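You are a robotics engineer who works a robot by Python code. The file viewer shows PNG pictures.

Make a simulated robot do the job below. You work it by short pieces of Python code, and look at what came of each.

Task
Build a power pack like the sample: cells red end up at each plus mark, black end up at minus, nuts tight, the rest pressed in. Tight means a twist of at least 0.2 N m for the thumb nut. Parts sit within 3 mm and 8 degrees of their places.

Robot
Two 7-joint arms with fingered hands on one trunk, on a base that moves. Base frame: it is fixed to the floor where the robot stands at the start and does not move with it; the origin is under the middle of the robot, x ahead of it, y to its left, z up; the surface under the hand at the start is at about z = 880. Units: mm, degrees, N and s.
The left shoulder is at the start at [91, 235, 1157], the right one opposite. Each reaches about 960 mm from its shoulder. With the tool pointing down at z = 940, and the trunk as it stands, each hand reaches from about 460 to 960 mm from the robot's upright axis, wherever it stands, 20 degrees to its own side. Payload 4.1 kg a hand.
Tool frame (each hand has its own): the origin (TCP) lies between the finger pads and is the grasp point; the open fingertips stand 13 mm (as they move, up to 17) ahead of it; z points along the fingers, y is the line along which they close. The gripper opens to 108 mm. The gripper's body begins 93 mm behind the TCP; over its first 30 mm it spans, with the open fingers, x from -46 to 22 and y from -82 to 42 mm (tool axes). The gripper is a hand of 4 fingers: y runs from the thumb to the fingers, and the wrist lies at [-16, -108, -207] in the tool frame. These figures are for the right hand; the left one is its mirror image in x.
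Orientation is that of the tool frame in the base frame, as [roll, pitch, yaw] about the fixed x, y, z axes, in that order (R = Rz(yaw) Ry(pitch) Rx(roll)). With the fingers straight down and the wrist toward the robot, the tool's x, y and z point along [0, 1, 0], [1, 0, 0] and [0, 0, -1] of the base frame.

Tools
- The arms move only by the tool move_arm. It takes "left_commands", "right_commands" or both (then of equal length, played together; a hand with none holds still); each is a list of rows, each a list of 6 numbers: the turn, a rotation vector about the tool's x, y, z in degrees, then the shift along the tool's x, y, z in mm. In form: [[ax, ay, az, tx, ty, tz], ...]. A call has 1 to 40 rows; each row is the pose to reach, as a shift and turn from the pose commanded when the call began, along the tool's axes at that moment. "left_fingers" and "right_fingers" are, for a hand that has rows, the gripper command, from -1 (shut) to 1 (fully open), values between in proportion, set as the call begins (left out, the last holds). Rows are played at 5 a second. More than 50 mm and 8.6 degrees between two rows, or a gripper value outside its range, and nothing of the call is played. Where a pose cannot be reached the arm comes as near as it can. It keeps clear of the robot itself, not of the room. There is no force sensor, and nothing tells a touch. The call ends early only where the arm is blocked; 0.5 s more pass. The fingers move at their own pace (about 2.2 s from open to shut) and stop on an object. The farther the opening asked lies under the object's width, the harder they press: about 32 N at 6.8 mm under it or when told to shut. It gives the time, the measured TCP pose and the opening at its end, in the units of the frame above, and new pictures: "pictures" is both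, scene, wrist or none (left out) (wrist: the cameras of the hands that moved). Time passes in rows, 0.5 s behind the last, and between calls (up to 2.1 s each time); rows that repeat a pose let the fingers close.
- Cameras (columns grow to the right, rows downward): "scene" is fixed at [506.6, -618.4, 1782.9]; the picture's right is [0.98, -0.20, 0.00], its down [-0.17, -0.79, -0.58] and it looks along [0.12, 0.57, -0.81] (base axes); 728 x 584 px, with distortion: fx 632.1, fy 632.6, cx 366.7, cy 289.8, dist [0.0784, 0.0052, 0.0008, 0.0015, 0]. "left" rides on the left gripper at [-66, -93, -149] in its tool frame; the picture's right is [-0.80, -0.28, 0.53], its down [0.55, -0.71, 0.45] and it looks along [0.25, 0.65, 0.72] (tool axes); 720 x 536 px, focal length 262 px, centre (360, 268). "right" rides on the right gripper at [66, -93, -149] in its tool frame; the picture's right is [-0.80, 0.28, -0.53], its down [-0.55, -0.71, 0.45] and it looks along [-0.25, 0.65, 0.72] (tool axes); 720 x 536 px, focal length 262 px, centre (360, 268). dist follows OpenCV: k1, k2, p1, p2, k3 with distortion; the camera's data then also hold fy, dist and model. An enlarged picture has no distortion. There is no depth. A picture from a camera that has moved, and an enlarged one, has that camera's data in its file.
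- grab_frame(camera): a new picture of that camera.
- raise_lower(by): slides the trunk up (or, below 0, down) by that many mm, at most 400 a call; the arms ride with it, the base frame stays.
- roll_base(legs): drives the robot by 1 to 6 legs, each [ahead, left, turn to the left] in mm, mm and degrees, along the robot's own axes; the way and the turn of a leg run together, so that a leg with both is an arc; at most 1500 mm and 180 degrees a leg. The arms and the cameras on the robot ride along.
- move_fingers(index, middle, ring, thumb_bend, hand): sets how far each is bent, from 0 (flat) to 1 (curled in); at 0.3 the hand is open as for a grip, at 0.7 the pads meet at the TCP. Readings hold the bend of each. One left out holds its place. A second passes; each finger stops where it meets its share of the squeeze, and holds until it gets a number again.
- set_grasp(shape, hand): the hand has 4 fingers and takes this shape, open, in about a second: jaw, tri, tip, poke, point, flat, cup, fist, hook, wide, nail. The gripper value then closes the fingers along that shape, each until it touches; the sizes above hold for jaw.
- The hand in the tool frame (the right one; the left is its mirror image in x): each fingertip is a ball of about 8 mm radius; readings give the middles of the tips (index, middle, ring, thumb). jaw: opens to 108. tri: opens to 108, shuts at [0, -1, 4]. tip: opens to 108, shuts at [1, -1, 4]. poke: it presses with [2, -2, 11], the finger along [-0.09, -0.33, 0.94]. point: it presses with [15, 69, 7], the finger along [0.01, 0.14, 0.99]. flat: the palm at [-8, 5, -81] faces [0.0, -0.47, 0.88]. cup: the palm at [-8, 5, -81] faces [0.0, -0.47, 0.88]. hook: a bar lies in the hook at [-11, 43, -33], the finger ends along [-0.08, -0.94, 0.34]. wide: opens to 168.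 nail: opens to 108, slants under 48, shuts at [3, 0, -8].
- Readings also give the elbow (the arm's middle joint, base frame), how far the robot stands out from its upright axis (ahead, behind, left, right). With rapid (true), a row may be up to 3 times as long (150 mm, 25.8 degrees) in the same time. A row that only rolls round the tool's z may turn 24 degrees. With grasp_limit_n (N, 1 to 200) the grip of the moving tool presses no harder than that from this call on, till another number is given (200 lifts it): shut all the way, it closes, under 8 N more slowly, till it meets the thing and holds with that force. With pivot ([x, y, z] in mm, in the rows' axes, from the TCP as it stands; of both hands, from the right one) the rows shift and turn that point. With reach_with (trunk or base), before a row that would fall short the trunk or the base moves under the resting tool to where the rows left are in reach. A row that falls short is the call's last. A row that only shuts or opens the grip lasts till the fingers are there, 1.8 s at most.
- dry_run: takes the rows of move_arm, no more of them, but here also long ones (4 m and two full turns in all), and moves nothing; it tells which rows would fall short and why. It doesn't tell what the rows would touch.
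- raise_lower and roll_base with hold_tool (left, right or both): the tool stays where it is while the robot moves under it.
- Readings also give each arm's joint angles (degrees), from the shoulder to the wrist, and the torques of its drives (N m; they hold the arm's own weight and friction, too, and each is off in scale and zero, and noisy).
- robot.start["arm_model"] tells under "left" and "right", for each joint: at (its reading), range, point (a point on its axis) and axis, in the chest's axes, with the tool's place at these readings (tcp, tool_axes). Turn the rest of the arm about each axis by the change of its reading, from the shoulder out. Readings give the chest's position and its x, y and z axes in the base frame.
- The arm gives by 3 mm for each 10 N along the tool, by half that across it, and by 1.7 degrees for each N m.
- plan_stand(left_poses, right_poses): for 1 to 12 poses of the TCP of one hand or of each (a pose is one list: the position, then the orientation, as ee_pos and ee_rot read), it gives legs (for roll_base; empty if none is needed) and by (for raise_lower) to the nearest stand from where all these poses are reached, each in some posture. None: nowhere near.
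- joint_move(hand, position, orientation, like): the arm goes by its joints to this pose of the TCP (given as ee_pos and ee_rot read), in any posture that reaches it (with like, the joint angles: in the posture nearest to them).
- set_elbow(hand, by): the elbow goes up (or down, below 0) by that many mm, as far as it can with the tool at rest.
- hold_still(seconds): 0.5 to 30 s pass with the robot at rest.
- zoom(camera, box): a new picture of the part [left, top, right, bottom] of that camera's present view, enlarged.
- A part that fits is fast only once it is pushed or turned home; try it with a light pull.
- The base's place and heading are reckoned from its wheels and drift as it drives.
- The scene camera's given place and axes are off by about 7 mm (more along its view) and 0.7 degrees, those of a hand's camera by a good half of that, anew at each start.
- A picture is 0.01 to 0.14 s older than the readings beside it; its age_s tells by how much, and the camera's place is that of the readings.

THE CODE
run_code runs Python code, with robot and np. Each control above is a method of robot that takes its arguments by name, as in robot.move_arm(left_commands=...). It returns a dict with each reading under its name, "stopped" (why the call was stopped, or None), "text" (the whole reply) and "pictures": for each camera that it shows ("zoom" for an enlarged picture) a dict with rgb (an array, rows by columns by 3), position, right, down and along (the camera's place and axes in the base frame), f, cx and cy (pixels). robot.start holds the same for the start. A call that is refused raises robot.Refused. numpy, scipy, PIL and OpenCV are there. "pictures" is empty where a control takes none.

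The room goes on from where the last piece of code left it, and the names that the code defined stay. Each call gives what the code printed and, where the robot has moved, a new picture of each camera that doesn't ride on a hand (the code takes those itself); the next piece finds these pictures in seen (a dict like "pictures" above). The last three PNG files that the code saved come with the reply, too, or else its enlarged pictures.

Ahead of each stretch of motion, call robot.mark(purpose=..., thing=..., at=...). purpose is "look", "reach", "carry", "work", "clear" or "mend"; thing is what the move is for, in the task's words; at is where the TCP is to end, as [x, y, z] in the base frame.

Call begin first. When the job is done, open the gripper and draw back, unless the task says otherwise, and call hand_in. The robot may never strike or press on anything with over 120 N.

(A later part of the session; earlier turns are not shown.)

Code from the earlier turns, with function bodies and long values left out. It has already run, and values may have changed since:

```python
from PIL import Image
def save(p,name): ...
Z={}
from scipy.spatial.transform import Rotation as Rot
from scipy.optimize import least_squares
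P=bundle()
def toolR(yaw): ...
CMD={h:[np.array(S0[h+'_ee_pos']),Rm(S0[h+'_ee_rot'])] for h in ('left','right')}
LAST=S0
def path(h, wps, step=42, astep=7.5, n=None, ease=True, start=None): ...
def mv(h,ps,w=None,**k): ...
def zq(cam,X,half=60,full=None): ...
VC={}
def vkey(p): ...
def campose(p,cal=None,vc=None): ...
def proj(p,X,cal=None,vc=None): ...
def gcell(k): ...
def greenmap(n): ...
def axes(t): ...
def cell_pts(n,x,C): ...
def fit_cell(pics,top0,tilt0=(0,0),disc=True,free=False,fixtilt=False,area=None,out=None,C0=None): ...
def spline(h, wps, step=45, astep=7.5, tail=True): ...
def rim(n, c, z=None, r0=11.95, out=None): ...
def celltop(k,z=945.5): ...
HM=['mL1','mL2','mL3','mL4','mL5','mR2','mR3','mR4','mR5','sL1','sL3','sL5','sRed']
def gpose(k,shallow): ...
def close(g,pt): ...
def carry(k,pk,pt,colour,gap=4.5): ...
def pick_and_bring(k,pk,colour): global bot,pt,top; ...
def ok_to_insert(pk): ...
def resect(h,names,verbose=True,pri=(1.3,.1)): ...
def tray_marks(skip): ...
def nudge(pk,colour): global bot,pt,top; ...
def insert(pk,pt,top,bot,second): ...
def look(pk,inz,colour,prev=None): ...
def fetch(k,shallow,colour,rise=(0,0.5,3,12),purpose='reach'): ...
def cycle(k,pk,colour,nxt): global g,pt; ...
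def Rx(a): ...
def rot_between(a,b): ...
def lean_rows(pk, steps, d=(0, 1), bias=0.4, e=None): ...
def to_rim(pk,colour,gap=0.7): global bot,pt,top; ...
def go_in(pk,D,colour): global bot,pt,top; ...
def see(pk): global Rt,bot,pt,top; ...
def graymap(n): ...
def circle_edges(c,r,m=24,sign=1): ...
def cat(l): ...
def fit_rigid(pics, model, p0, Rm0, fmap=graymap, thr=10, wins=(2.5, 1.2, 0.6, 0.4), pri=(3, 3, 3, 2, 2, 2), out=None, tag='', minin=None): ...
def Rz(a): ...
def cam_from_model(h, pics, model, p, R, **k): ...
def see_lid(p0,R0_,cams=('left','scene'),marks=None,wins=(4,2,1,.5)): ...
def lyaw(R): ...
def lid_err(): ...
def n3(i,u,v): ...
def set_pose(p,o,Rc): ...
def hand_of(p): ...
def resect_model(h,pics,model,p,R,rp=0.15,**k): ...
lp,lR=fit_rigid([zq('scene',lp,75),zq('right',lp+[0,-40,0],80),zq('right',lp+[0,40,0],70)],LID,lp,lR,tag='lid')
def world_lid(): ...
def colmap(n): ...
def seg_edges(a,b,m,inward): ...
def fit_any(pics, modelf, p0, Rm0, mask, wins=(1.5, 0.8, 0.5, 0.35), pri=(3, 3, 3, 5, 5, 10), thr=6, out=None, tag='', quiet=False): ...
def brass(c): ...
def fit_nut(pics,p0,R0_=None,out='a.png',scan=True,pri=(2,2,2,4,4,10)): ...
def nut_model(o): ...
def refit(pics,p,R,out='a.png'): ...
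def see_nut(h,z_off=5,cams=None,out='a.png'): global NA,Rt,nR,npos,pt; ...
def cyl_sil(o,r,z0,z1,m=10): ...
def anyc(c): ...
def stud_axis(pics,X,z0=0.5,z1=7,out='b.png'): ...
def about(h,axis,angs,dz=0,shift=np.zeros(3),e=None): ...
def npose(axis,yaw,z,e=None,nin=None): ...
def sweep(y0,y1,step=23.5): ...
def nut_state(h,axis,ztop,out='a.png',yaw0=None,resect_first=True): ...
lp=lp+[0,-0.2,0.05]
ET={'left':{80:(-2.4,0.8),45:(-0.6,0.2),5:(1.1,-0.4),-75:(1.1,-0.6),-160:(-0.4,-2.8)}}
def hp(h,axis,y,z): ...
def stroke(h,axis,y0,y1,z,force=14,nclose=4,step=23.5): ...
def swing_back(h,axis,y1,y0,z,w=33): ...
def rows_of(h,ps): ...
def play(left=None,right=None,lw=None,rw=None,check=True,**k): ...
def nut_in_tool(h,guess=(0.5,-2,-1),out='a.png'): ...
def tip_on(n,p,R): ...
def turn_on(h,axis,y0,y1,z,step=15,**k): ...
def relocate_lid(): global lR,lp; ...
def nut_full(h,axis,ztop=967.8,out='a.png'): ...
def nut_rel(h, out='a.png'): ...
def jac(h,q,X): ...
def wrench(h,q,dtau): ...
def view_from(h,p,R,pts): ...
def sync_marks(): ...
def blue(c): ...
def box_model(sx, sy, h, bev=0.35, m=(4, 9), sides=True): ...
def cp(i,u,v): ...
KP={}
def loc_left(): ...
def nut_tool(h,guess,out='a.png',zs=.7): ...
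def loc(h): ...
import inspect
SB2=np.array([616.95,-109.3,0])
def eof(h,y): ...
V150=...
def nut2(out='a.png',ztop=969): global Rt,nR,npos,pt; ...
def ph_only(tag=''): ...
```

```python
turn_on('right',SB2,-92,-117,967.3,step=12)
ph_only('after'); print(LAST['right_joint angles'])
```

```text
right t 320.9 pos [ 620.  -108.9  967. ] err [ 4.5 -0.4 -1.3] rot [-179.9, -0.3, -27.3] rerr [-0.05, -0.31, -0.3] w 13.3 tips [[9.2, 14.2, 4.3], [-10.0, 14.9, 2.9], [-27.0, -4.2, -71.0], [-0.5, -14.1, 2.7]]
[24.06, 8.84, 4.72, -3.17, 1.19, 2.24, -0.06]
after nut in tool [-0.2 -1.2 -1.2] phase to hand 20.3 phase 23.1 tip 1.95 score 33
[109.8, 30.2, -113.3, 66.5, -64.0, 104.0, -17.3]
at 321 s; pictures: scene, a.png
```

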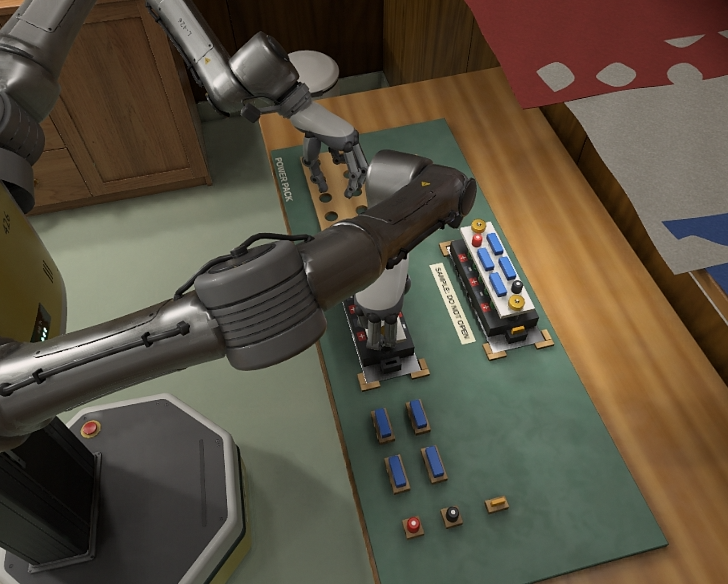

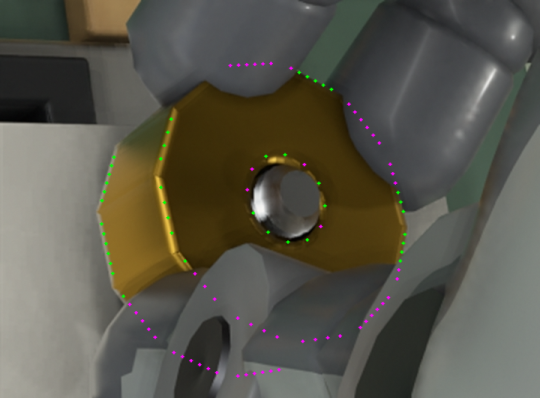

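```python
turn_on('right',SB2,-117,-139,967.3,step=12)
ph_only('after'); print(LAST['right_joint angles'])
```

```text
right t 322.0 pos [ 618.3 -108.1  968. ] err [ 2.7  0.3 -0.3] rot [179.8, -0.2, -49.2] rerr [-0.28, 0.02, -0.2] w 13.3 tips [[9.2, 14.2, 4.3], [-10.0, 14.9, 2.9], [-27.0, -4.2, -71.0], [-0.5, -16.5, 2.3]]
[25.75, 8.57, 6.07, -2.41, 1.91, 2.26, -0.02]
after nut in tool [-0.1 -1.4 -1.1] phase to hand 21.6 phase 2.5 tip 2.45 score 34
[106.4, 29.7, -113.0, 58.8, -54.4, 108.3, -2.3]
at 322 s; pictures: scene, a.png
```

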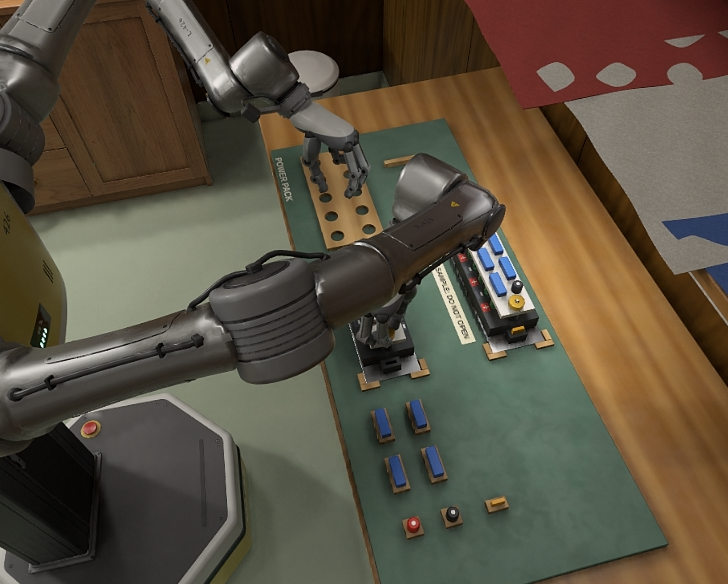

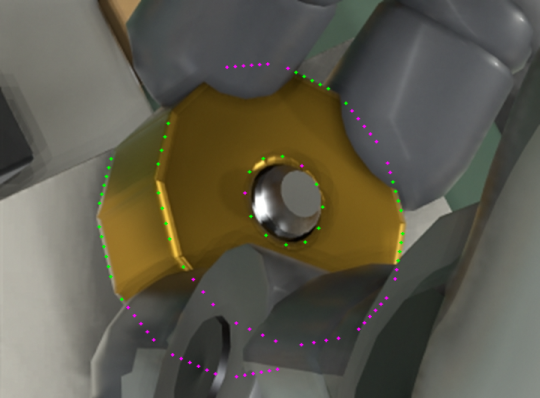

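```python
turn_on('right',SB2,-139,-160,967.3,step=12)
ph_only('after'); print(LAST['right_joint angles'])
```

```text
right t 323.1 pos [ 618.5 -108.3  967.8] err [ 2.8 -0.2 -0.5] rot [-179.9, -0.4, -70.2] rerr [-0.34, -0.23, -0.2] w 13.2 tips [[9.2, 14.2, 4.3], [-8.6, 16.1, 3.7], [-27.0, -4.2, -71.0], [0.0, -15.0, 2.8]]
[26.39, 7.15, 6.91, -3.35, 2.32, 1.22, 0.03]
after nut in tool [-1.4  1.1  2.5] phase to hand 25.8 phase 15.5 tip 2.6 score 43
[103.4, 31.0, -112.1, 54.9, -45.6, 108.2, 14.4]
at 323 s; pictures: scene, a.png
```

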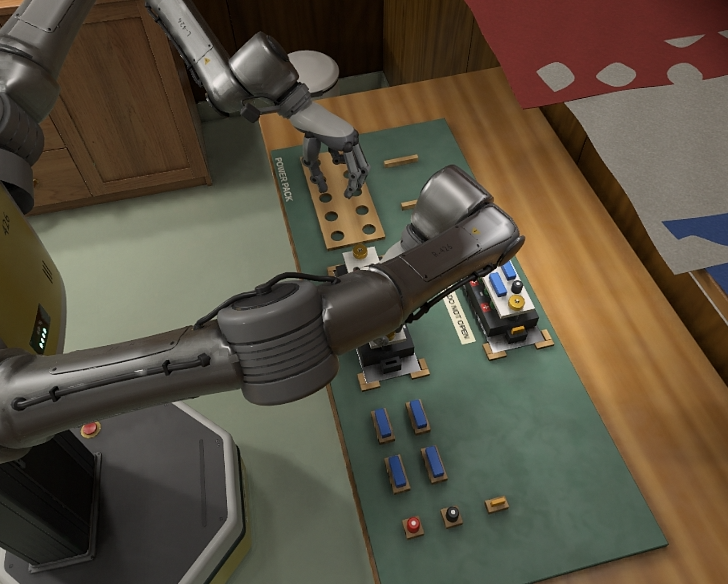

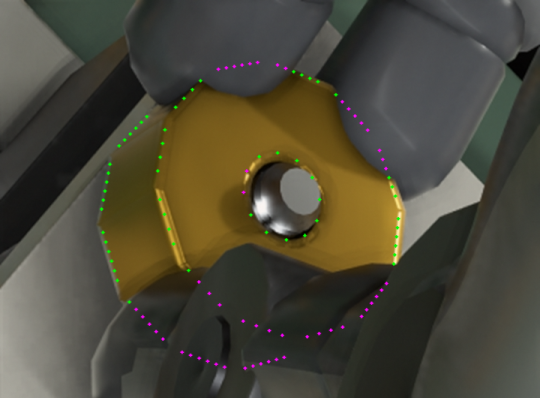

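```python
ET['right'][-35]=(3.7,-2.0)
swing_back('right',SB2,-160,-5,967.3)
print(LAST['right_joint angles'],LAST['right_elbow'],LAST['right_joint torques'])
nut2(ztop=966.6)
```

```text
right t 326.7 pos [ 615.8 -106.4  967.1] err [ 1.8  1.  -1.2] rot [-179.9, 0.3, 84.9] rerr [-0.29, 0.13, -0.1] w 34.1 tips [[8.7, 23.9, 4.0], [-9.0, 24.5, 4.4], [-27.3, -8.5, -59.9], [-2.4, -25.0, 3.3]]
[114.7, 52.3, -109.3, 106.2, -106.1, 57.9, -90.3] [393.1, -379.1, 1344.2] [20.31, 5.74, 7.3, -3.67, -0.05, -0.1, -0.05]
 fit [617.74, -110.35, 965.35] [-0.05, -0.35, -0.11] edges [121, 136] med 0.031
right tcp [ 618.4 -109.8  965.3] [-179.58, 0.4, 85.1] given [ 618.  -110.1  965.3] arm [ 4.3 -2.4 -3. ]
 fit [594.1, 191.73, 985.1] [-0.12, -0.09, -0.32] edges [158, 151] med 0.031
left tcp [590.7 189.2 984. ] [173.76, 13.57, 64.57] given [592.4 190.5 984.6] arm [ 0.7 -0.8 -1. ]
nut [616.89, -109.11, 966.95] phase 17.9 tip [2.5, 2.2] above lid 14.3 in tool [ 0.6 -1.5 -1.7]
at 327 s; pictures: scene, a.png
```

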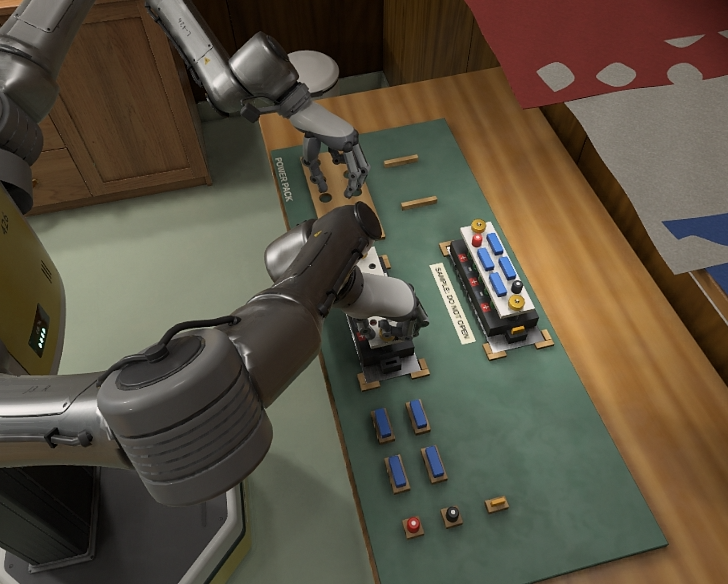

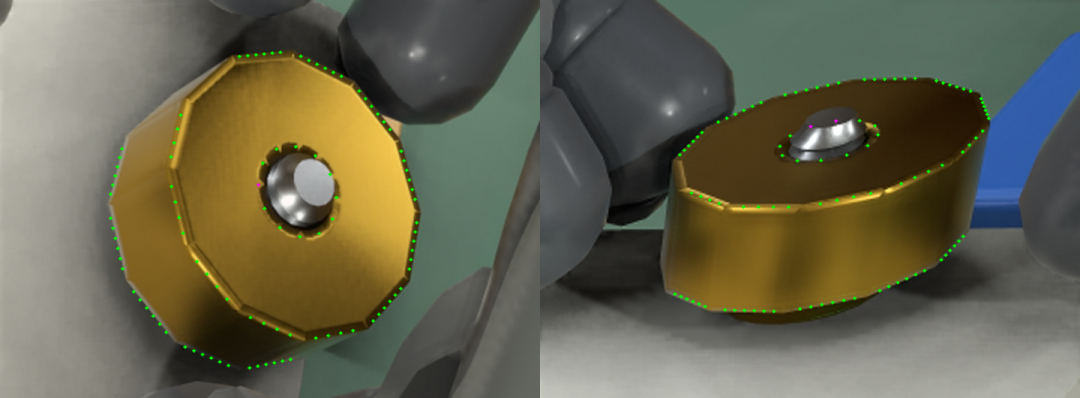

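```python
ET['right'][-5]=(4.4,-2.3)
stroke('right',SB2,-5,-33,967.6,force=200,nclose=4,step=10)
ph_only('after'); print(LAST['right_joint angles'])
```

```text
right t 329.4 pos [ 615.3 -107.3  967.8] err [ 0.7  0.9 -0.4] rot [-179.9, -0.3, 57.2] rerr [0.31, -0.08, 0.2] w 13.6 tips [[12.2, 12.9, 2.7], [-11.7, 13.4, 3.2], [-26.9, -4.0, -70.4], [0.8, -14.5, 2.5]]
[115.6, 44.8, -109.4, 100.9, -100.1, 73.7, -67.4] [412.4, -333.3, 1349.6] [21.87, 8.48, 5.36, -6.11, -0.92, 1.11, 0.19]
after nut in tool [ 0.8 -0.6 -2.2] phase to hand 14.5 phase 11.8 tip 1.95 score 39
[115.6, 44.8, -109.4, 100.9, -100.1, 73.7, -67.4]
at 329 s; pictures: scene, a.png
```

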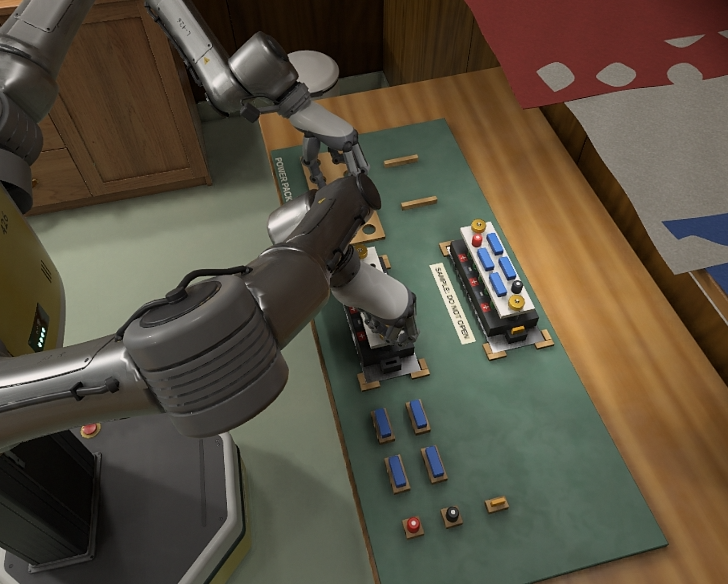

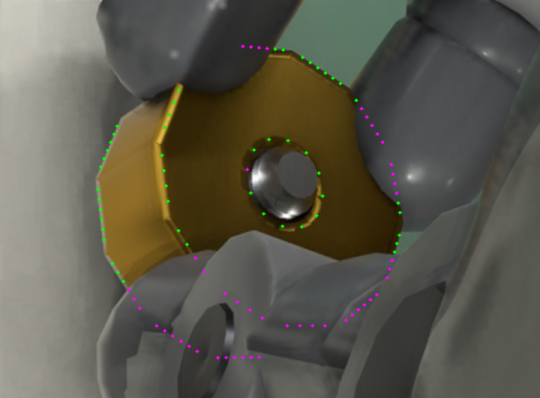

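```python
def torq(h,n=6):
    T=[robot.grab_frame(camera=h).get(h+'_joint torques') for _ in range(n)]
    return T
print(torq('right',3))
turn_on('right',SB2,-33,-53,967.4,step=10)
ph_only('after'); print(LAST['right_joint angles'])
print(torq('right',3))
```

```text
[None, None, None]
right t 330.5 pos [ 616.3 -105.9  967.1] err [ 1.3  2.5 -1.3] rot [-179.7, -0.3, 37.5] rerr [0.42, -0.06, 0.5] w 13.1 tips [[10.3, 12.8, 4.2], [-11.1, 14.7, 2.5], [-26.9, -4.0, -70.4], [-0.1, -14.3, 3.4]]
[21.47, 9.62, 4.05, -4.8, -0.13, 2.0, 0.19]
after nut in tool [ 0.6 -1.8 -3.2] phase to hand 19.7 phase 27.1 tip 1.9 score 38
[115.9, 39.8, -110.6, 93.8, -91.9, 82.3, -55.1]
[None, None, None]
at 330 s; pictures: scene, a.png
```

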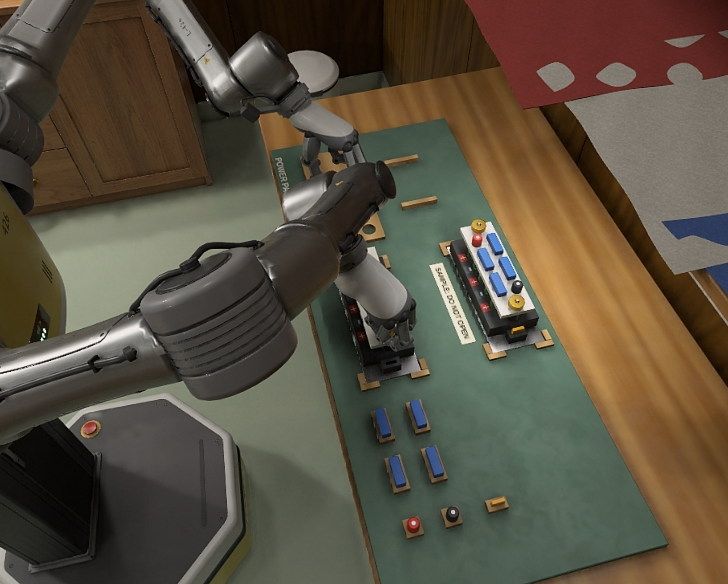

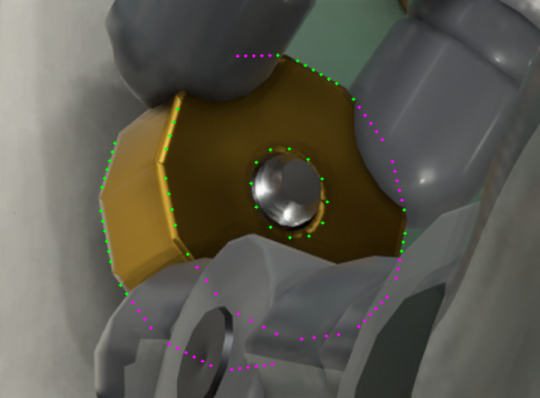

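```python
b45=np.array([21.77, 9.4, 4.33, -4.34, -0.15, 2.21, -0.2]); b67=np.array([23.53, 9.64, 4.7, -3.26, 0.51, 2.34, -0.19])
base=b45+(b67-b45)*8/22
wrench('right',LAST['right_joint angles'],np.array(LAST['right_joint torques'])-base)
```

```text
hand exerts F [ 2.5  0.7 -2.3] T [0.0, 0.0, -0.37] +- 0.09 res [0.11, -0.09, -0.05, 0.06, -0.0, -0.0, 0.0]
at 330 s; pictures: none, as the robot has not moved
```

```python
ims=[Z[V150['red']]['rgb'],Z[V150['blk']]['rgb']]
a=zq('scene',P['dBlk']-[0,0,8],30); b=zq('scene',np.array([832,-62,960.]),45)
Image.fromarray(np.hstack(ims)).save('a.png'); save(Z[a],'b.png'); save(Z[b],'c.png')
print(HM,[k for k in P])
```

```text
['mL1', 'mL2', 'mL3', 'mL4', 'mL5', 'mR2', 'mR3', 'mR4', 'mR5', 'sL1', 'sL3', 'sL5', 'sRed'] ['cL1', 'cL2', 'cL3', 'cL4', 'cL5', 'cR2', 'cR3', 'cR4', 'cR5', 'fu', 'hA', 'hB', 'hL1', 'hL2', 'hL3', 'hL4', 'hL5', 'hR1', 'hR2', 'hR3', 'hR4', 'hR5', 'k1', 'k2', 'k3', 'k4', 'mL1', 'mL2', 'mR1', 'mR2', 'mR3', 'mR4', 'mR5', 'n1', 'sBlk', 'sL1', 'sL3', 'sL5', 'sRed', 'stA', 't1', 't2', 't3', 't4', 'mL3', 'mL4', 'mL5', 'cR1', 'dRed', 'dBlk']
at 330 s; pictures: a.png, b.png, c.png
```

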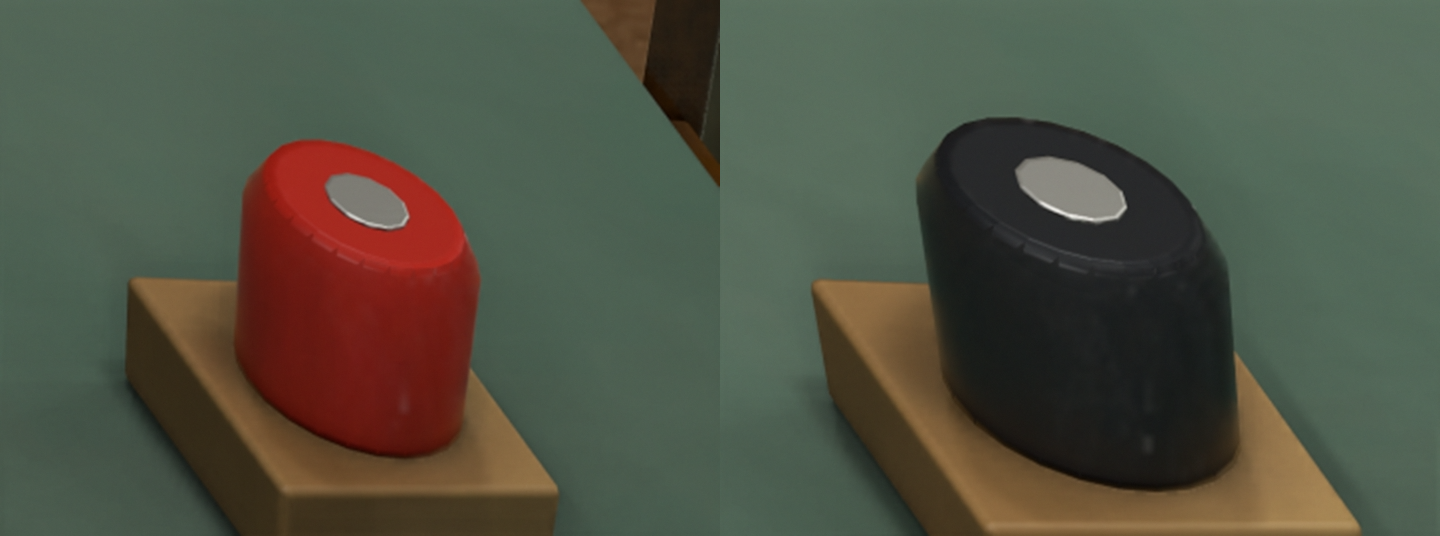

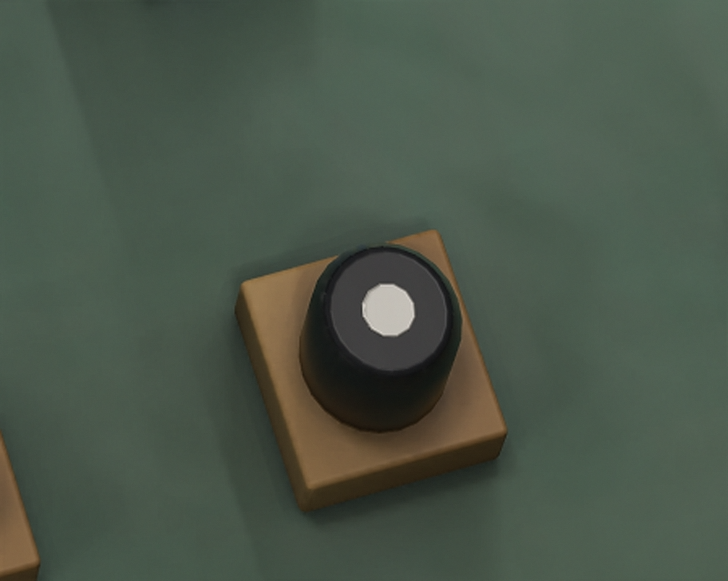

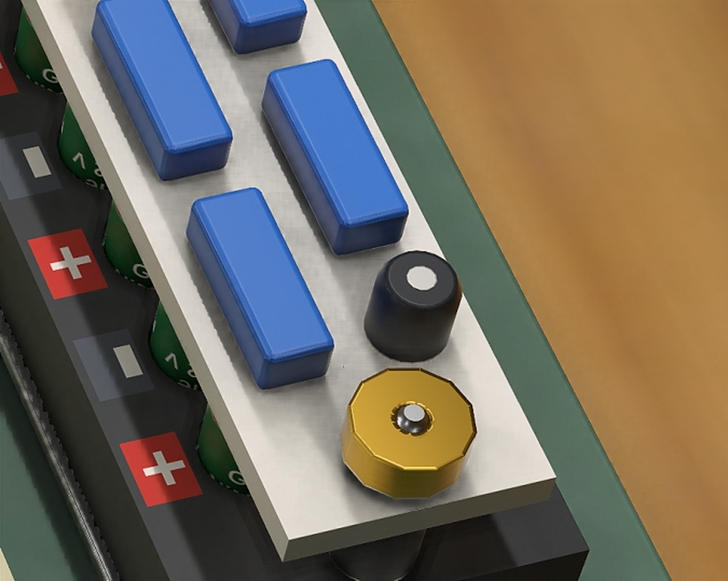

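```python
CP=dict(r=9.0,h=17.0,rt=7.4,hc=3.0,rd=2.95,zt=0.4)
def arc(c,r,o,lo,hi,m,sign=-1,inward=None):
    a0=np.arctan2(o[1],o[0]); th=a0+np.radians(np.linspace(lo,hi,m)); d=np.c_[np.cos(th),np.sin(th),0*th]
    return np.array(c,float)+r*d,(sign*d if inward is None else np.tile(inward,(m,1))),np.c_[-np.sin(th),np.cos(th),0*th]
def cap_model(o,cp=None):
    c=cp or CP
    E=[cyl_sil(o,c['r'],-c['h']+1,-c['hc']-1,m=12),circle_edges([0,0,0],c['rd'],24,-1),arc([0,0,-c['h']],c['r']-.15,o,-65,65,16),arc([0,0,-c['zt']],c['rt'],o,140,220,10)]
    return cat(E)
anyc=lambda c:np.ones(c.shape[:-1],bool)
pics=[V150['blk'],a]
p_,R_,s=fit_any(pics,cap_model,P['dBlk'],lR,anyc,wins=(2.5,1.5,.8,.5),pri=(3,3,3,.3,.3,.01),out='a.png')
a2=zq('scene',P['dRed']-[0,0,8],30)
p2_,R_,s=fit_any([V150['red'],a2],cap_model,P['dRed'],lR,anyc,wins=(2.5,1.5,.8,.5),pri=(3,3,3,.3,.3,.01),out='b.png')
for k,vals in dict(r=(8.6,8.8,9,9.2,9.4),h=(16,16.5,17,17.5),rt=(7,7.4,7.8),rd=(2.8,2.95,3.1)).items():
    for v in vals:
        cp=dict(CP); cp[k]=v
        print(k,v,[round(fit_any([n],lambda o:cap_model(o,cp),pp,lR,anyc,wins=(1,.6,.4),pri=(3,3,.3,.3,.3,.01),quiet=True)[2]) for n,pp in ((a,p_),(a2,p2_),(V150['blk'],p_),(V150['red'],p2_))])
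```

```text
fit [649.33, -375.35, 916.61] [1.67, 0.78, 3.61] edges [63, 73] med 0.149 score 69
 fit [594.19, -378.93, 916.71] [1.9, 0.15, 3.6] edges [63, 74] med 0.155 score 70
r 8.6 [59, 58, 55, 57]
r 8.8 [45, 42, 47, 48]
r 9 [41, 39, 47, 48]
r 9.2 [36, 40, 44, 44]
r 9.4 [38, 43, 40, 41]
h 16 [41, 36, 41, 46]
h 16.5 [40, 37, 42, 42]
h 17 [41, 39, 47, 48]
h 17.5 [41, 37, 45, 48]
rt 7 [41, 40, 51, 49]
rt 7.4 [41, 39, 47, 48]
rt 7.8 [37, 36, 44, 47]
rd 2.8 [42, 39, 42, 42]
rd 2.95 [41, 39, 47, 48]
rd 3.1 [36, 37, 47, 49]
at 330 s; pictures: a.png, b.png
```

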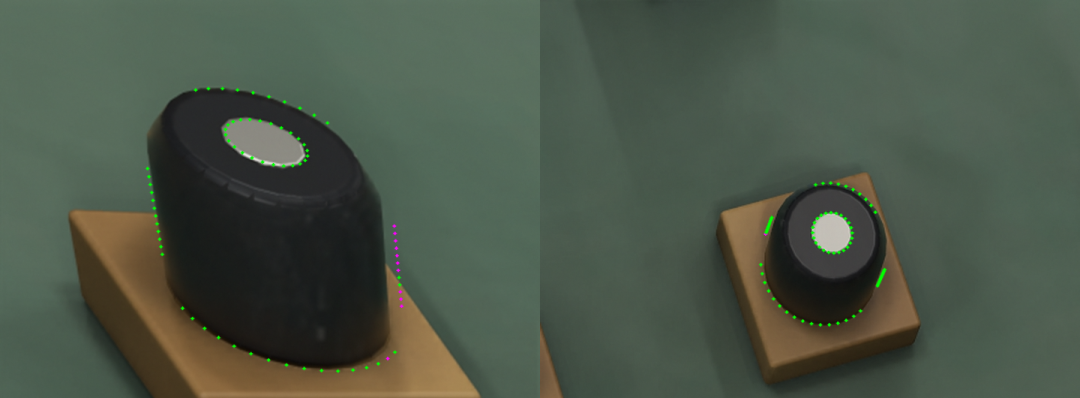

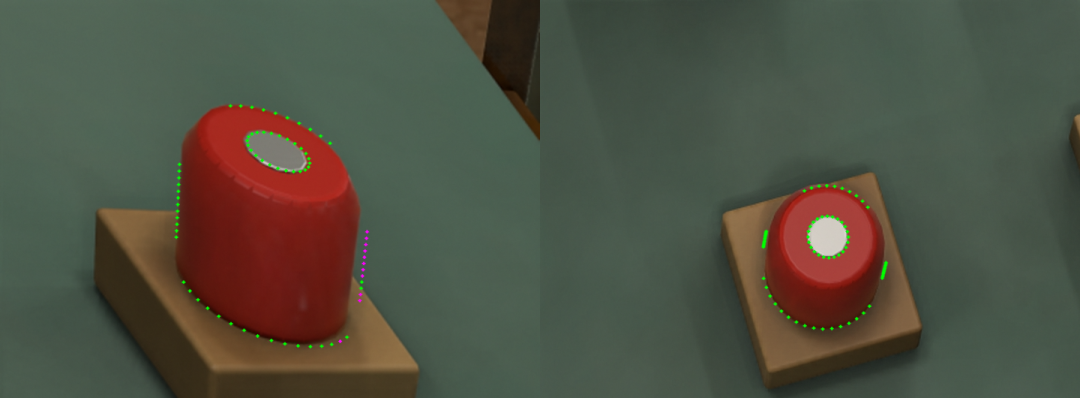

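```python
def tot(cp): return sum(fit_any([n],lambda o:cap_model(o,cp),pp,lR,anyc,wins=(1,.6,.4),pri=(3,3,.3,.3,.3,.01),quiet=True)[2] for n,pp in ((a,p_),(a2,p2_),(V150['blk'],p_),(V150['red'],p2_)))
for it in range(2):
    for k,vals in dict(r=(8.1,8.3,8.4,8.5,8.6),h=(16.2,16.5,16.8,17.1,17.4,17.7),rt=(6.6,6.8,7,7.2),rd=(2.85,2.95,3.05)).items():
        sc=[tot({**CP,k:v}) for v in vals]; CP[k]=vals[int(np.argmax(sc))]
        if it: print(k,np.round(sc))
print(CP)
pB,_,s=fit_any([V150['blk'],a],cap_model,p_,lR,anyc,wins=(1.5,.8,.5),pri=(3,3,3,.3,.3,.01),out='a.png')
pRd,_,s=fit_any([V150['red'],a2],cap_model,p2_,lR,anyc,wins=(1.5,.8,.5),pri=(3,3,3,.3,.3,.01),out='b.png')
```

```text
r [212. 255. 271. 264. 239.]
h [248. 242. 257. 271. 271. 260.]
rt [251. 250. 260. 271.]
rd [268. 271. 251.]
{'r': 8.4, 'h': 17.1, 'rt': 7.2, 'hc': 3.0, 'rd': 2.95, 'zt': 0.4}
 fit [649.46, -375.4, 916.47] [0.1, 0.21, 3.6] edges [74, 74] med 0.146 score 80
 fit [594.31, -378.95, 916.57] [-0.24, 0.36, 3.6] edges [74, 74] med 0.12 score 83
at 330 s; pictures: a.png, b.png
```

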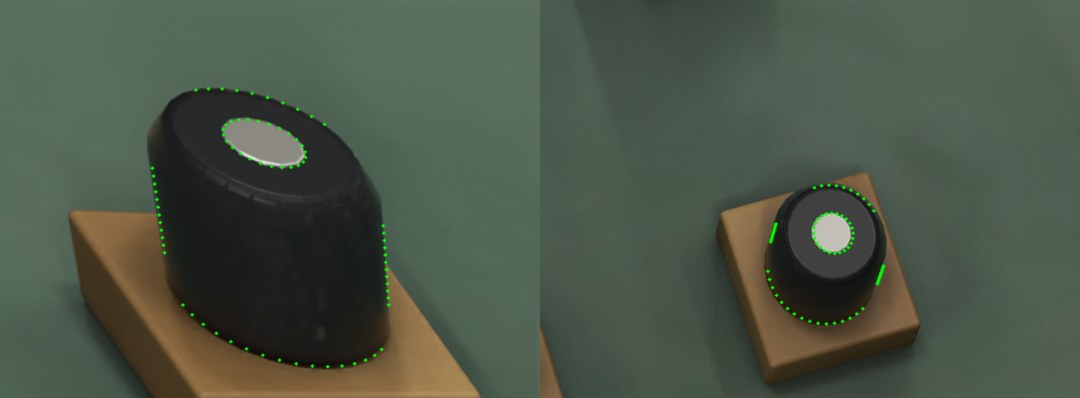

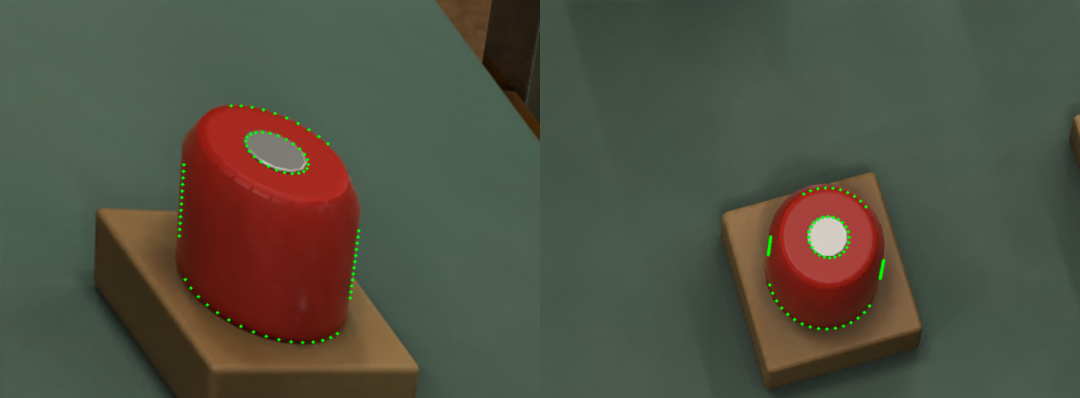

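```python
CP['r']=8.45; CP['h']=17.2
CAPB=np.array([649.3,-375.5,917.0]); CAPR=np.array([594.2,-379.0,917.1])
def search_fit(pics,model,p,R,mask,rng=2.0,pri=(4,4,4,.2,.2,.3),axes=None,out=None,wins=(1.6,.9,.5),**k):
    o,Rc=campose(Z[pics[0]]); d=(p-o)/np.linalg.norm(p-o); e1=np.cross(d,[0,0,1.]); e1/=np.linalg.norm(e1); e2=np.cross(d,e1)
    best=max((fit_any(pics,model,p+a*e1+b*e2,R,mask,quiet=True,wins=wins,pri=pri,**k) for a in (-rng,0,rng) for b in (-rng,0,rng)),key=lambda t:t[2])
    return fit_any(pics,model,best[0],best[1],mask,quiet=True,wins=(.6,.4),pri=pri,out=out,**k)
def resect_objs(h,objs,rp=0.2,rng=2.0):
    full=robot.grab_frame(camera=h)['pictures'][h]; full['cam']=h; k=vkey(full); VC[k]=np.zeros(6); ob=[]
    for nm,model,p,R,mask,half in objs:
        n=zq(h,p-[0,0,5],half,full=full)
        if n is None: continue
        p1,_,s=search_fit([n],model,p,R,mask,rng=rng); print(nm,round(s),p1-p,end='; '); ob.append((n,p,proj(Z[n],p1),Z[n]['f']/np.linalg.norm(p-campose(Z[n])[0])))
    def f(x): return np.concatenate([x/([3]*3+[rp]*3)]+[(proj(Z[n],X,vc={k:x})-uv)/sc/0.35 for n,X,uv,sc in ob])
    s=least_squares(f,np.zeros(6),loss='soft_l1'); VC[k]=s.x; pt,Rt=hand_of(full)
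    print('\nres',(s.fun[6:]*.35).round(2).tolist(),h,'tcp',pt,np.round(Rot.from_matrix(Rt).as_euler('xyz',degrees=True),2).tolist(),'arm',pt-CMD[h][0]); return pt,Rt
LINK=box_model(14.6,41.2,11.5)
p0,R0=CMD['right']; RC=toolR(-5); eC=np.array([4,-2,-2.])
hov=CAPB+[0,0,24]-RC@np.array([-0.3,-0.5,0])-eC
robot.mark(purpose='clear',thing='thumb nut',at=(p0+[0,0,30]).tolist())
mv('right',[(p0,R0)]*3+path('right',[(p0+[0,0,28],R0)],n=2),w=36)
robot.mark(purpose='reach',thing='black cap',at=hov.tolist())
mv('right',spline('right',[(p0+[2,-35,38],toolR(-46)),(hov+[0,8,22],RC),(hov,RC)]),w=36)
print(LAST['right_joint angles'],LAST['right_elbow'])
save(robot.grab_frame(camera='right')['pictures']['right'],'b.png')
```

```text
right t 333.6 pos [ 615.8 -110.   997.2] err [ 0.8 -1.6  0.8] rot [-179.7, -0.1, 36.8] rerr [0.3, 0.1, -0.2] w 35.4 tips [[9.2, 24.7, 4.0], [-9.3, 27.2, 4.2], [-27.0, -8.0, -60.3], [-2.8, -25.6, 3.7]]
right t 336.5 pos [ 646.1 -373.6  941.2] err [ 0.3 -0.4 -1.8] rot [180.0, 0.0, 84.8] rerr [-0.0, -0.0, -0.2] w 35.4 tips [[9.2, 24.7, 4.0], [-9.3, 27.2, 4.2], [-27.0, -8.0, -60.3], [-2.8, -25.6, 3.7]]
[105.4, 81.5, -116.9, 98.2, -99.9, 39.2, -128.9] [274.5, -538.9, 1294.3]
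at 337 s; pictures: scene, b.png
```

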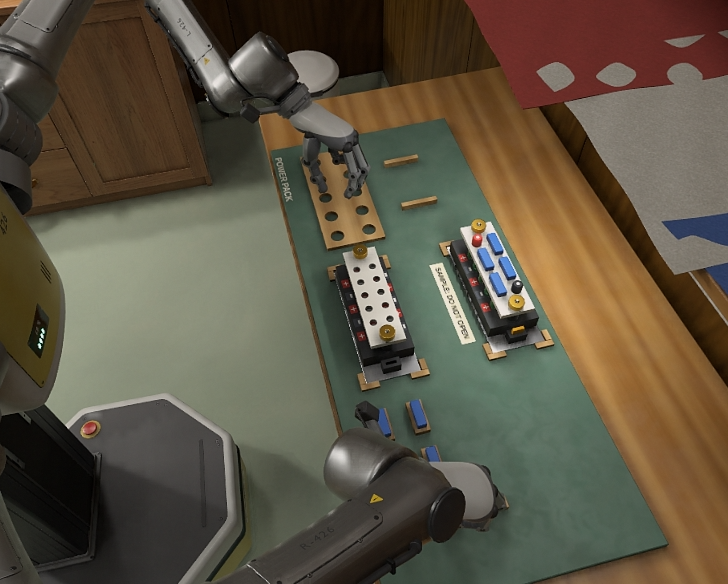

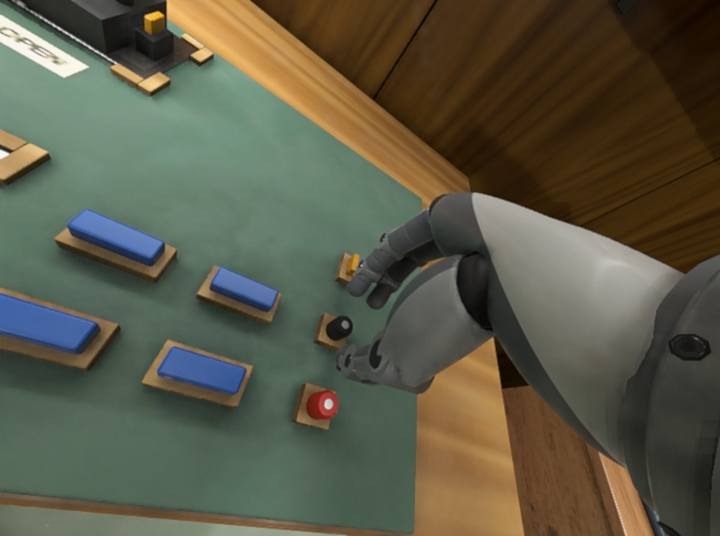

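```python
print(lp,Rot.from_matrix(lR).as_euler('xyz',degrees=True).round(2).tolist())
relocate_lid(); print(lp,Rot.from_matrix(lR).as_euler('xyz',degrees=True).round(2).tolist())
SCN={'pack':zq('scene',lp+[0,-20,-10],85),'sock':zq('scene',np.array([618,-135,916.]),22),'sfu':zq('scene',np.array([828,-121,920.]),22)}
save(Z[SCN['pack']],'a.png'); save(Z[SCN['sock']],'b.png'); save(Z[SCN['sfu']],'c.png')
OB={'blk':('blk',cap_model,CAPB,lR,anyc,30),'red':('red',cap_model,CAPR,lR,anyc,32)}
for k in KP: OB[k]=(k,LINK,KP[k][0],KP[k][1],blue,65)
pt,Rt=resect_objs('right',[OB[k] for k in ('blk','red','k2','k3','k4')])
print('cap in tool',Rt.T@(CAPB-pt))
VSF=zq('right',np.array([828,-121,920.]),30)
```

```text
[611.1 -25.9 953.2] [0.41, 0.16, 3.6]
lid fit [610.96, -26.51, 953.25] [0.42, 0.16, 3.39] edges [248] med 0.008
[611.  -26.5 953.2] [0.42, 0.16, 3.39]
blk 71 [-1.1 -0.8  3.6]; red 64 [-1.1 -0.6  3.9]; k2 16 [ 6.6  3.1 -3.8]; k3 29 [-0.7 -0.6  2.3]; k4 17 [-1.6 -0.7  3.1]; 
res [0.0, 0.15, -0.21, 0.03, -2.07, 3.64, 0.33, -0.33, 0.87, -0.79] right tcp [ 648.5 -377.1  937.6] [-179.96, 0.3, 85.23] arm [ 2.7 -3.8 -5.4]
cap in tool [ 1.7  0.7 20.6]
at 337 s; pictures: a.png, b.png, c.png
```

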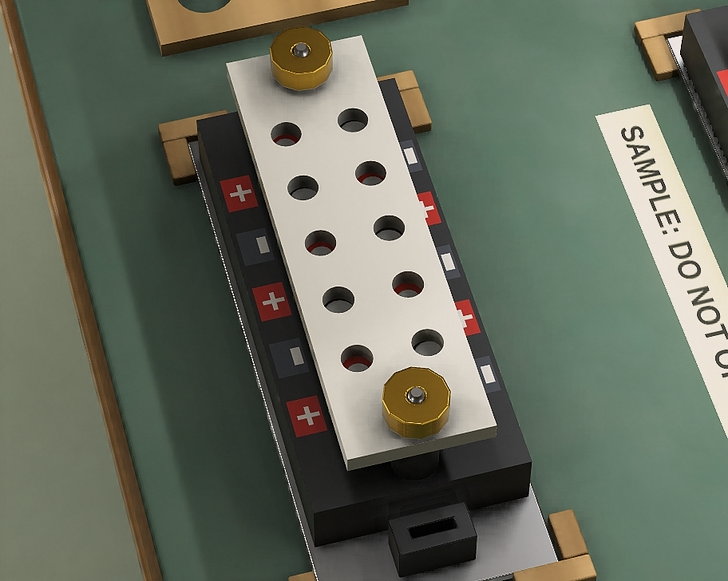

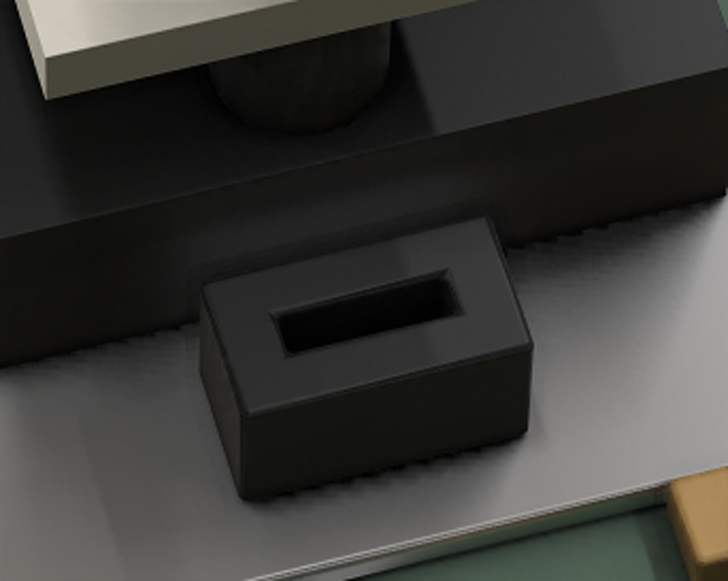

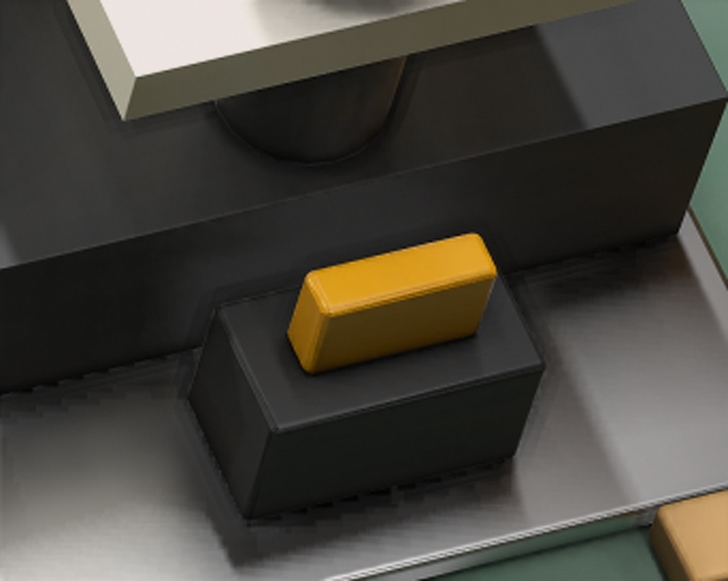

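```python
def rbox(sx,sy,h,b,dens=0.3):
    S=np.array([sx/2-b,sy/2-b,h/2-b]); C=np.array([0,0,-h/2])
    def f(o):
        E=[]
        for ax in range(3):
            i,j=[k for k in range(3) if k!=ax]
            for si in (1,-1):
                for sj in (1,-1):
                    c=C.copy(); c[i]+=si*S[i]; c[j]+=sj*S[j]; v=o-c
                    if (si*v[i]>0)==(sj*v[j]>0): continue
                    t=np.eye(3)[ax]; n=np.cross(t,v); n/=np.linalg.norm(n)
                    if n[i]*si+n[j]*sj<0: n=-n
                    E.append(seg_edges(c-t*S[ax]+b*n,c+t*S[ax]+b*n,max(4,int(2*S[ax]*dens)+2),-n))
        return cat(E)
    return f
KV={k:[n for n in (zq('right',KP[k][0]-[0,0,5],70 if k in('k2','k3') else 55) if k!='k1' else None,V150[k]) if n] for k in KP}
LD=dict(sx=14.6,sy=41.2,h=11.8,b=1.4)
cur={}
for k in KP:
    for n in KV[k]: cur[n]=search_fit([n],rbox(**LD),KP[k][0],KP[k][1],blue,pri=(4,4,.5,.2,.2,1))
print({n:(round(c[2]),c[0].round(1).tolist()) for n,c in cur.items()})
def totl(ld): return sum(fit_any([n],rbox(**ld),c[0],c[1],blue,wins=(1,.6,.4),pri=(3,3,.15,.2,.2,1),quiet=True)[2]/len(rbox(**ld)(np.array([100,100,100.]))[0]) for n,c in cur.items())
for it in range(2):
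    for k,d in dict(sx=.3,sy=.3,h=.3,b=.3).items():
        vals=LD[k]+d*np.arange(-2,3); sc=[totl({**LD,k:v}) for v in vals]; LD[k]=round(float(vals[int(np.argmax(sc))]),2); print(k,LD[k],np.round(sc,2).tolist())
LINK=rbox(**LD)
_=fit_any(KV['k3'][:1],LINK,*cur[KV['k3'][0]][:2],blue,pri=(3,3,.15,.2,.2,1),out='a.png'); _=fit_any(KV['k2'][1:],LINK,*cur[KV['k2'][1]][:2],blue,pri=(3,3,.15,.2,.2,1),out='b.png')
```

```text
{'z1228': (35, [582.7, -230.7, 909.5]), 'z1299': (23, [641.7, -220.7, 904.6]), 'z1229': (38, [640.0, -224.9, 912.8]), 'z1300': (41, [588.4, -304.0, 914.3]), 'z1230': (41, [589.5, -304.0, 911.7]), 'z1301': (25, [645.5, -300.9, 909.7]), 'z1231': (39, [644.7, -300.0, 912.0])}
sx 14.6 [4.79, 5.21, 5.51, 4.55, 3.97]
sy 41.2 [5.31, 5.25, 5.51, 5.48, 5.44]
h 11.8 [5.09, 5.39, 5.51, 5.31, 4.91]
b 1.4 [4.82, 5.32, 5.51, 5.42, 5.22]
sx 14.6 [4.79, 5.21, 5.51, 4.55, 3.97]
sy 41.2 [5.31, 5.25, 5.51, 5.48, 5.44]
h 11.8 [5.09, 5.39, 5.51, 5.31, 4.91]
b 1.4 [4.82, 5.32, 5.51, 5.42, 5.22]
 fit [588.42, -304.03, 914.34] [-0.53, -7.16, 3.93] edges [44] med 0.051 score 41
 fit [639.98, -224.89, 912.82] [0.06, 0.06, 3.98] edges [39] med 0.001 score 38
at 337 s; pictures: a.png, b.png
```

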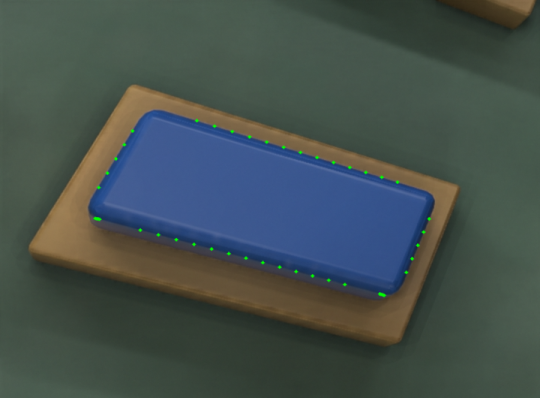

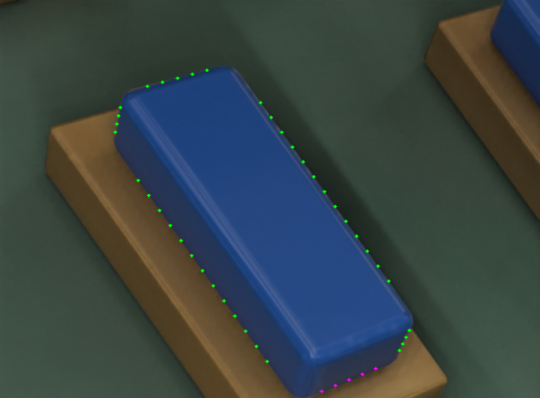

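```python
src=inspect.getsource(fit_any)
src=src.replace("s=least_squares(f,x,loss='cauchy',f_scale=max(win*1.5,0.7),x_scale='jac'); x=s.x","cs=max(win*1.5,0.7)\n        def fr(y):\n            r=f(y); r[6:]=np.sign(r[6:])*cs*np.sqrt(np.log1p((r[6:]/cs)**2)); return r\n        s=least_squares(fr,x,x_scale='jac'); x=s.x; s.fun=f(x)")
src=src.replace("ob.append((n,ok,u+ss[j][:,None]*nr,nr,sc,M))","g=np.nan_to_num(gr); ar=np.arange(len(j))\n            for _ in range(4):\n                j=np.clip(j,1,len(i)-2); j=j+np.where(g[ar,j+1]>g[ar,j],1,np.where(g[ar,j-1]>g[ar,j],-1,0))\n            j=np.clip(j,1,len(i)-2); g0,g1,g2=g[ar,j-1],g[ar,j],g[ar,j+1]; dj=np.clip((g0-g2)/(2*(g0-2*g1+g2)-1e-9),-.5,.5)\n            ob.append((n,ok,u+(ss[j]+.5*dj)[:,None]*nr,nr,sc,M))")
fit_old=fit_any; exec(src)
def blue(c): return (c[...,2]>0.95*c[...,0]+2)&(c[...,2]>1.04*c[...,1])
for k in KP:
    for n in KV[k]: cur[n]=search_fit([n],rbox(**LD),KP[k][0],KP[k][1],blue,pri=(4,4,.5,.2,.2,1))
print({n:(round(c[2]),c[0].round(1).tolist()) for n,c in cur.items()})
for it in range(2):
    for k,d in dict(h=.3,sx=.2,sy=.3,b=.3).items():
        vals=LD[k]+d*np.arange(-2,3); sc=[totl({**LD,k:v}) for v in vals]; LD[k]=round(float(vals[int(np.argmax(sc))]),2); print(k,LD[k],np.round(sc,2).tolist())
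LINK=rbox(**LD)
_=fit_any(KV['k3'][:1],LINK,*cur[KV['k3'][0]][:2],blue,pri=(3,3,.15,.2,.2,1),out='a.png'); _=fit_any(KV['k2'][1:],LINK,*cur[KV['k2'][1]][:2],blue,pri=(3,3,.15,.2,.2,1),out='b.png');  _=fit_any(KV['k4'][:1],LINK,*cur[KV['k4'][0]][:2],blue,pri=(3,3,.15,.2,.2,1),out='c.png')
```

```text
{'z1228': (30, [584.3, -229.1, 911.8]), 'z1299': (34, [638.6, -225.4, 913.1]), 'z1229': (41, [640.1, -224.7, 913.1]), 'z1300': (36, [589.0, -304.0, 913.4]), 'z1230': (39, [589.3, -304.3, 911.2]), 'z1301': (36, [644.4, -300.9, 910.0]), 'z1231': (42, [644.7, -300.1, 911.9])}
h 11.8 [4.59, 5.65, 5.84, 5.27, 4.42]
sx 14.6 [4.1, 5.3, 5.84, 4.77, 3.76]
sy 41.5 [5.33, 5.54, 5.84, 6.01, 5.54]
b 1.4 [3.45, 4.47, 6.01, 5.35, 3.96]
h 11.8 [5.05, 5.94, 6.01, 5.29, 4.5]
sx 14.6 [4.29, 5.56, 6.01, 4.8, 3.87]
sy 41.5 [5.54, 5.84, 6.01, 5.54, 5.2]
b 1.4 [3.45, 4.47, 6.01, 5.35, 3.96]
 fit [588.97, -304.07, 913.33] [-0.01, 1.24, 3.99] edges [44] med 0.036 score 40
 fit [640.11, -224.72, 913.09] [0.1, 0.09, 3.76] edges [44] med 0.024 score 39
 fit [644.29, -300.19, 910.08] [-0.0, 0.04, 3.91] edges [44] med 0.037 score 33
at 337 s; pictures: a.png, b.png, c.png
```

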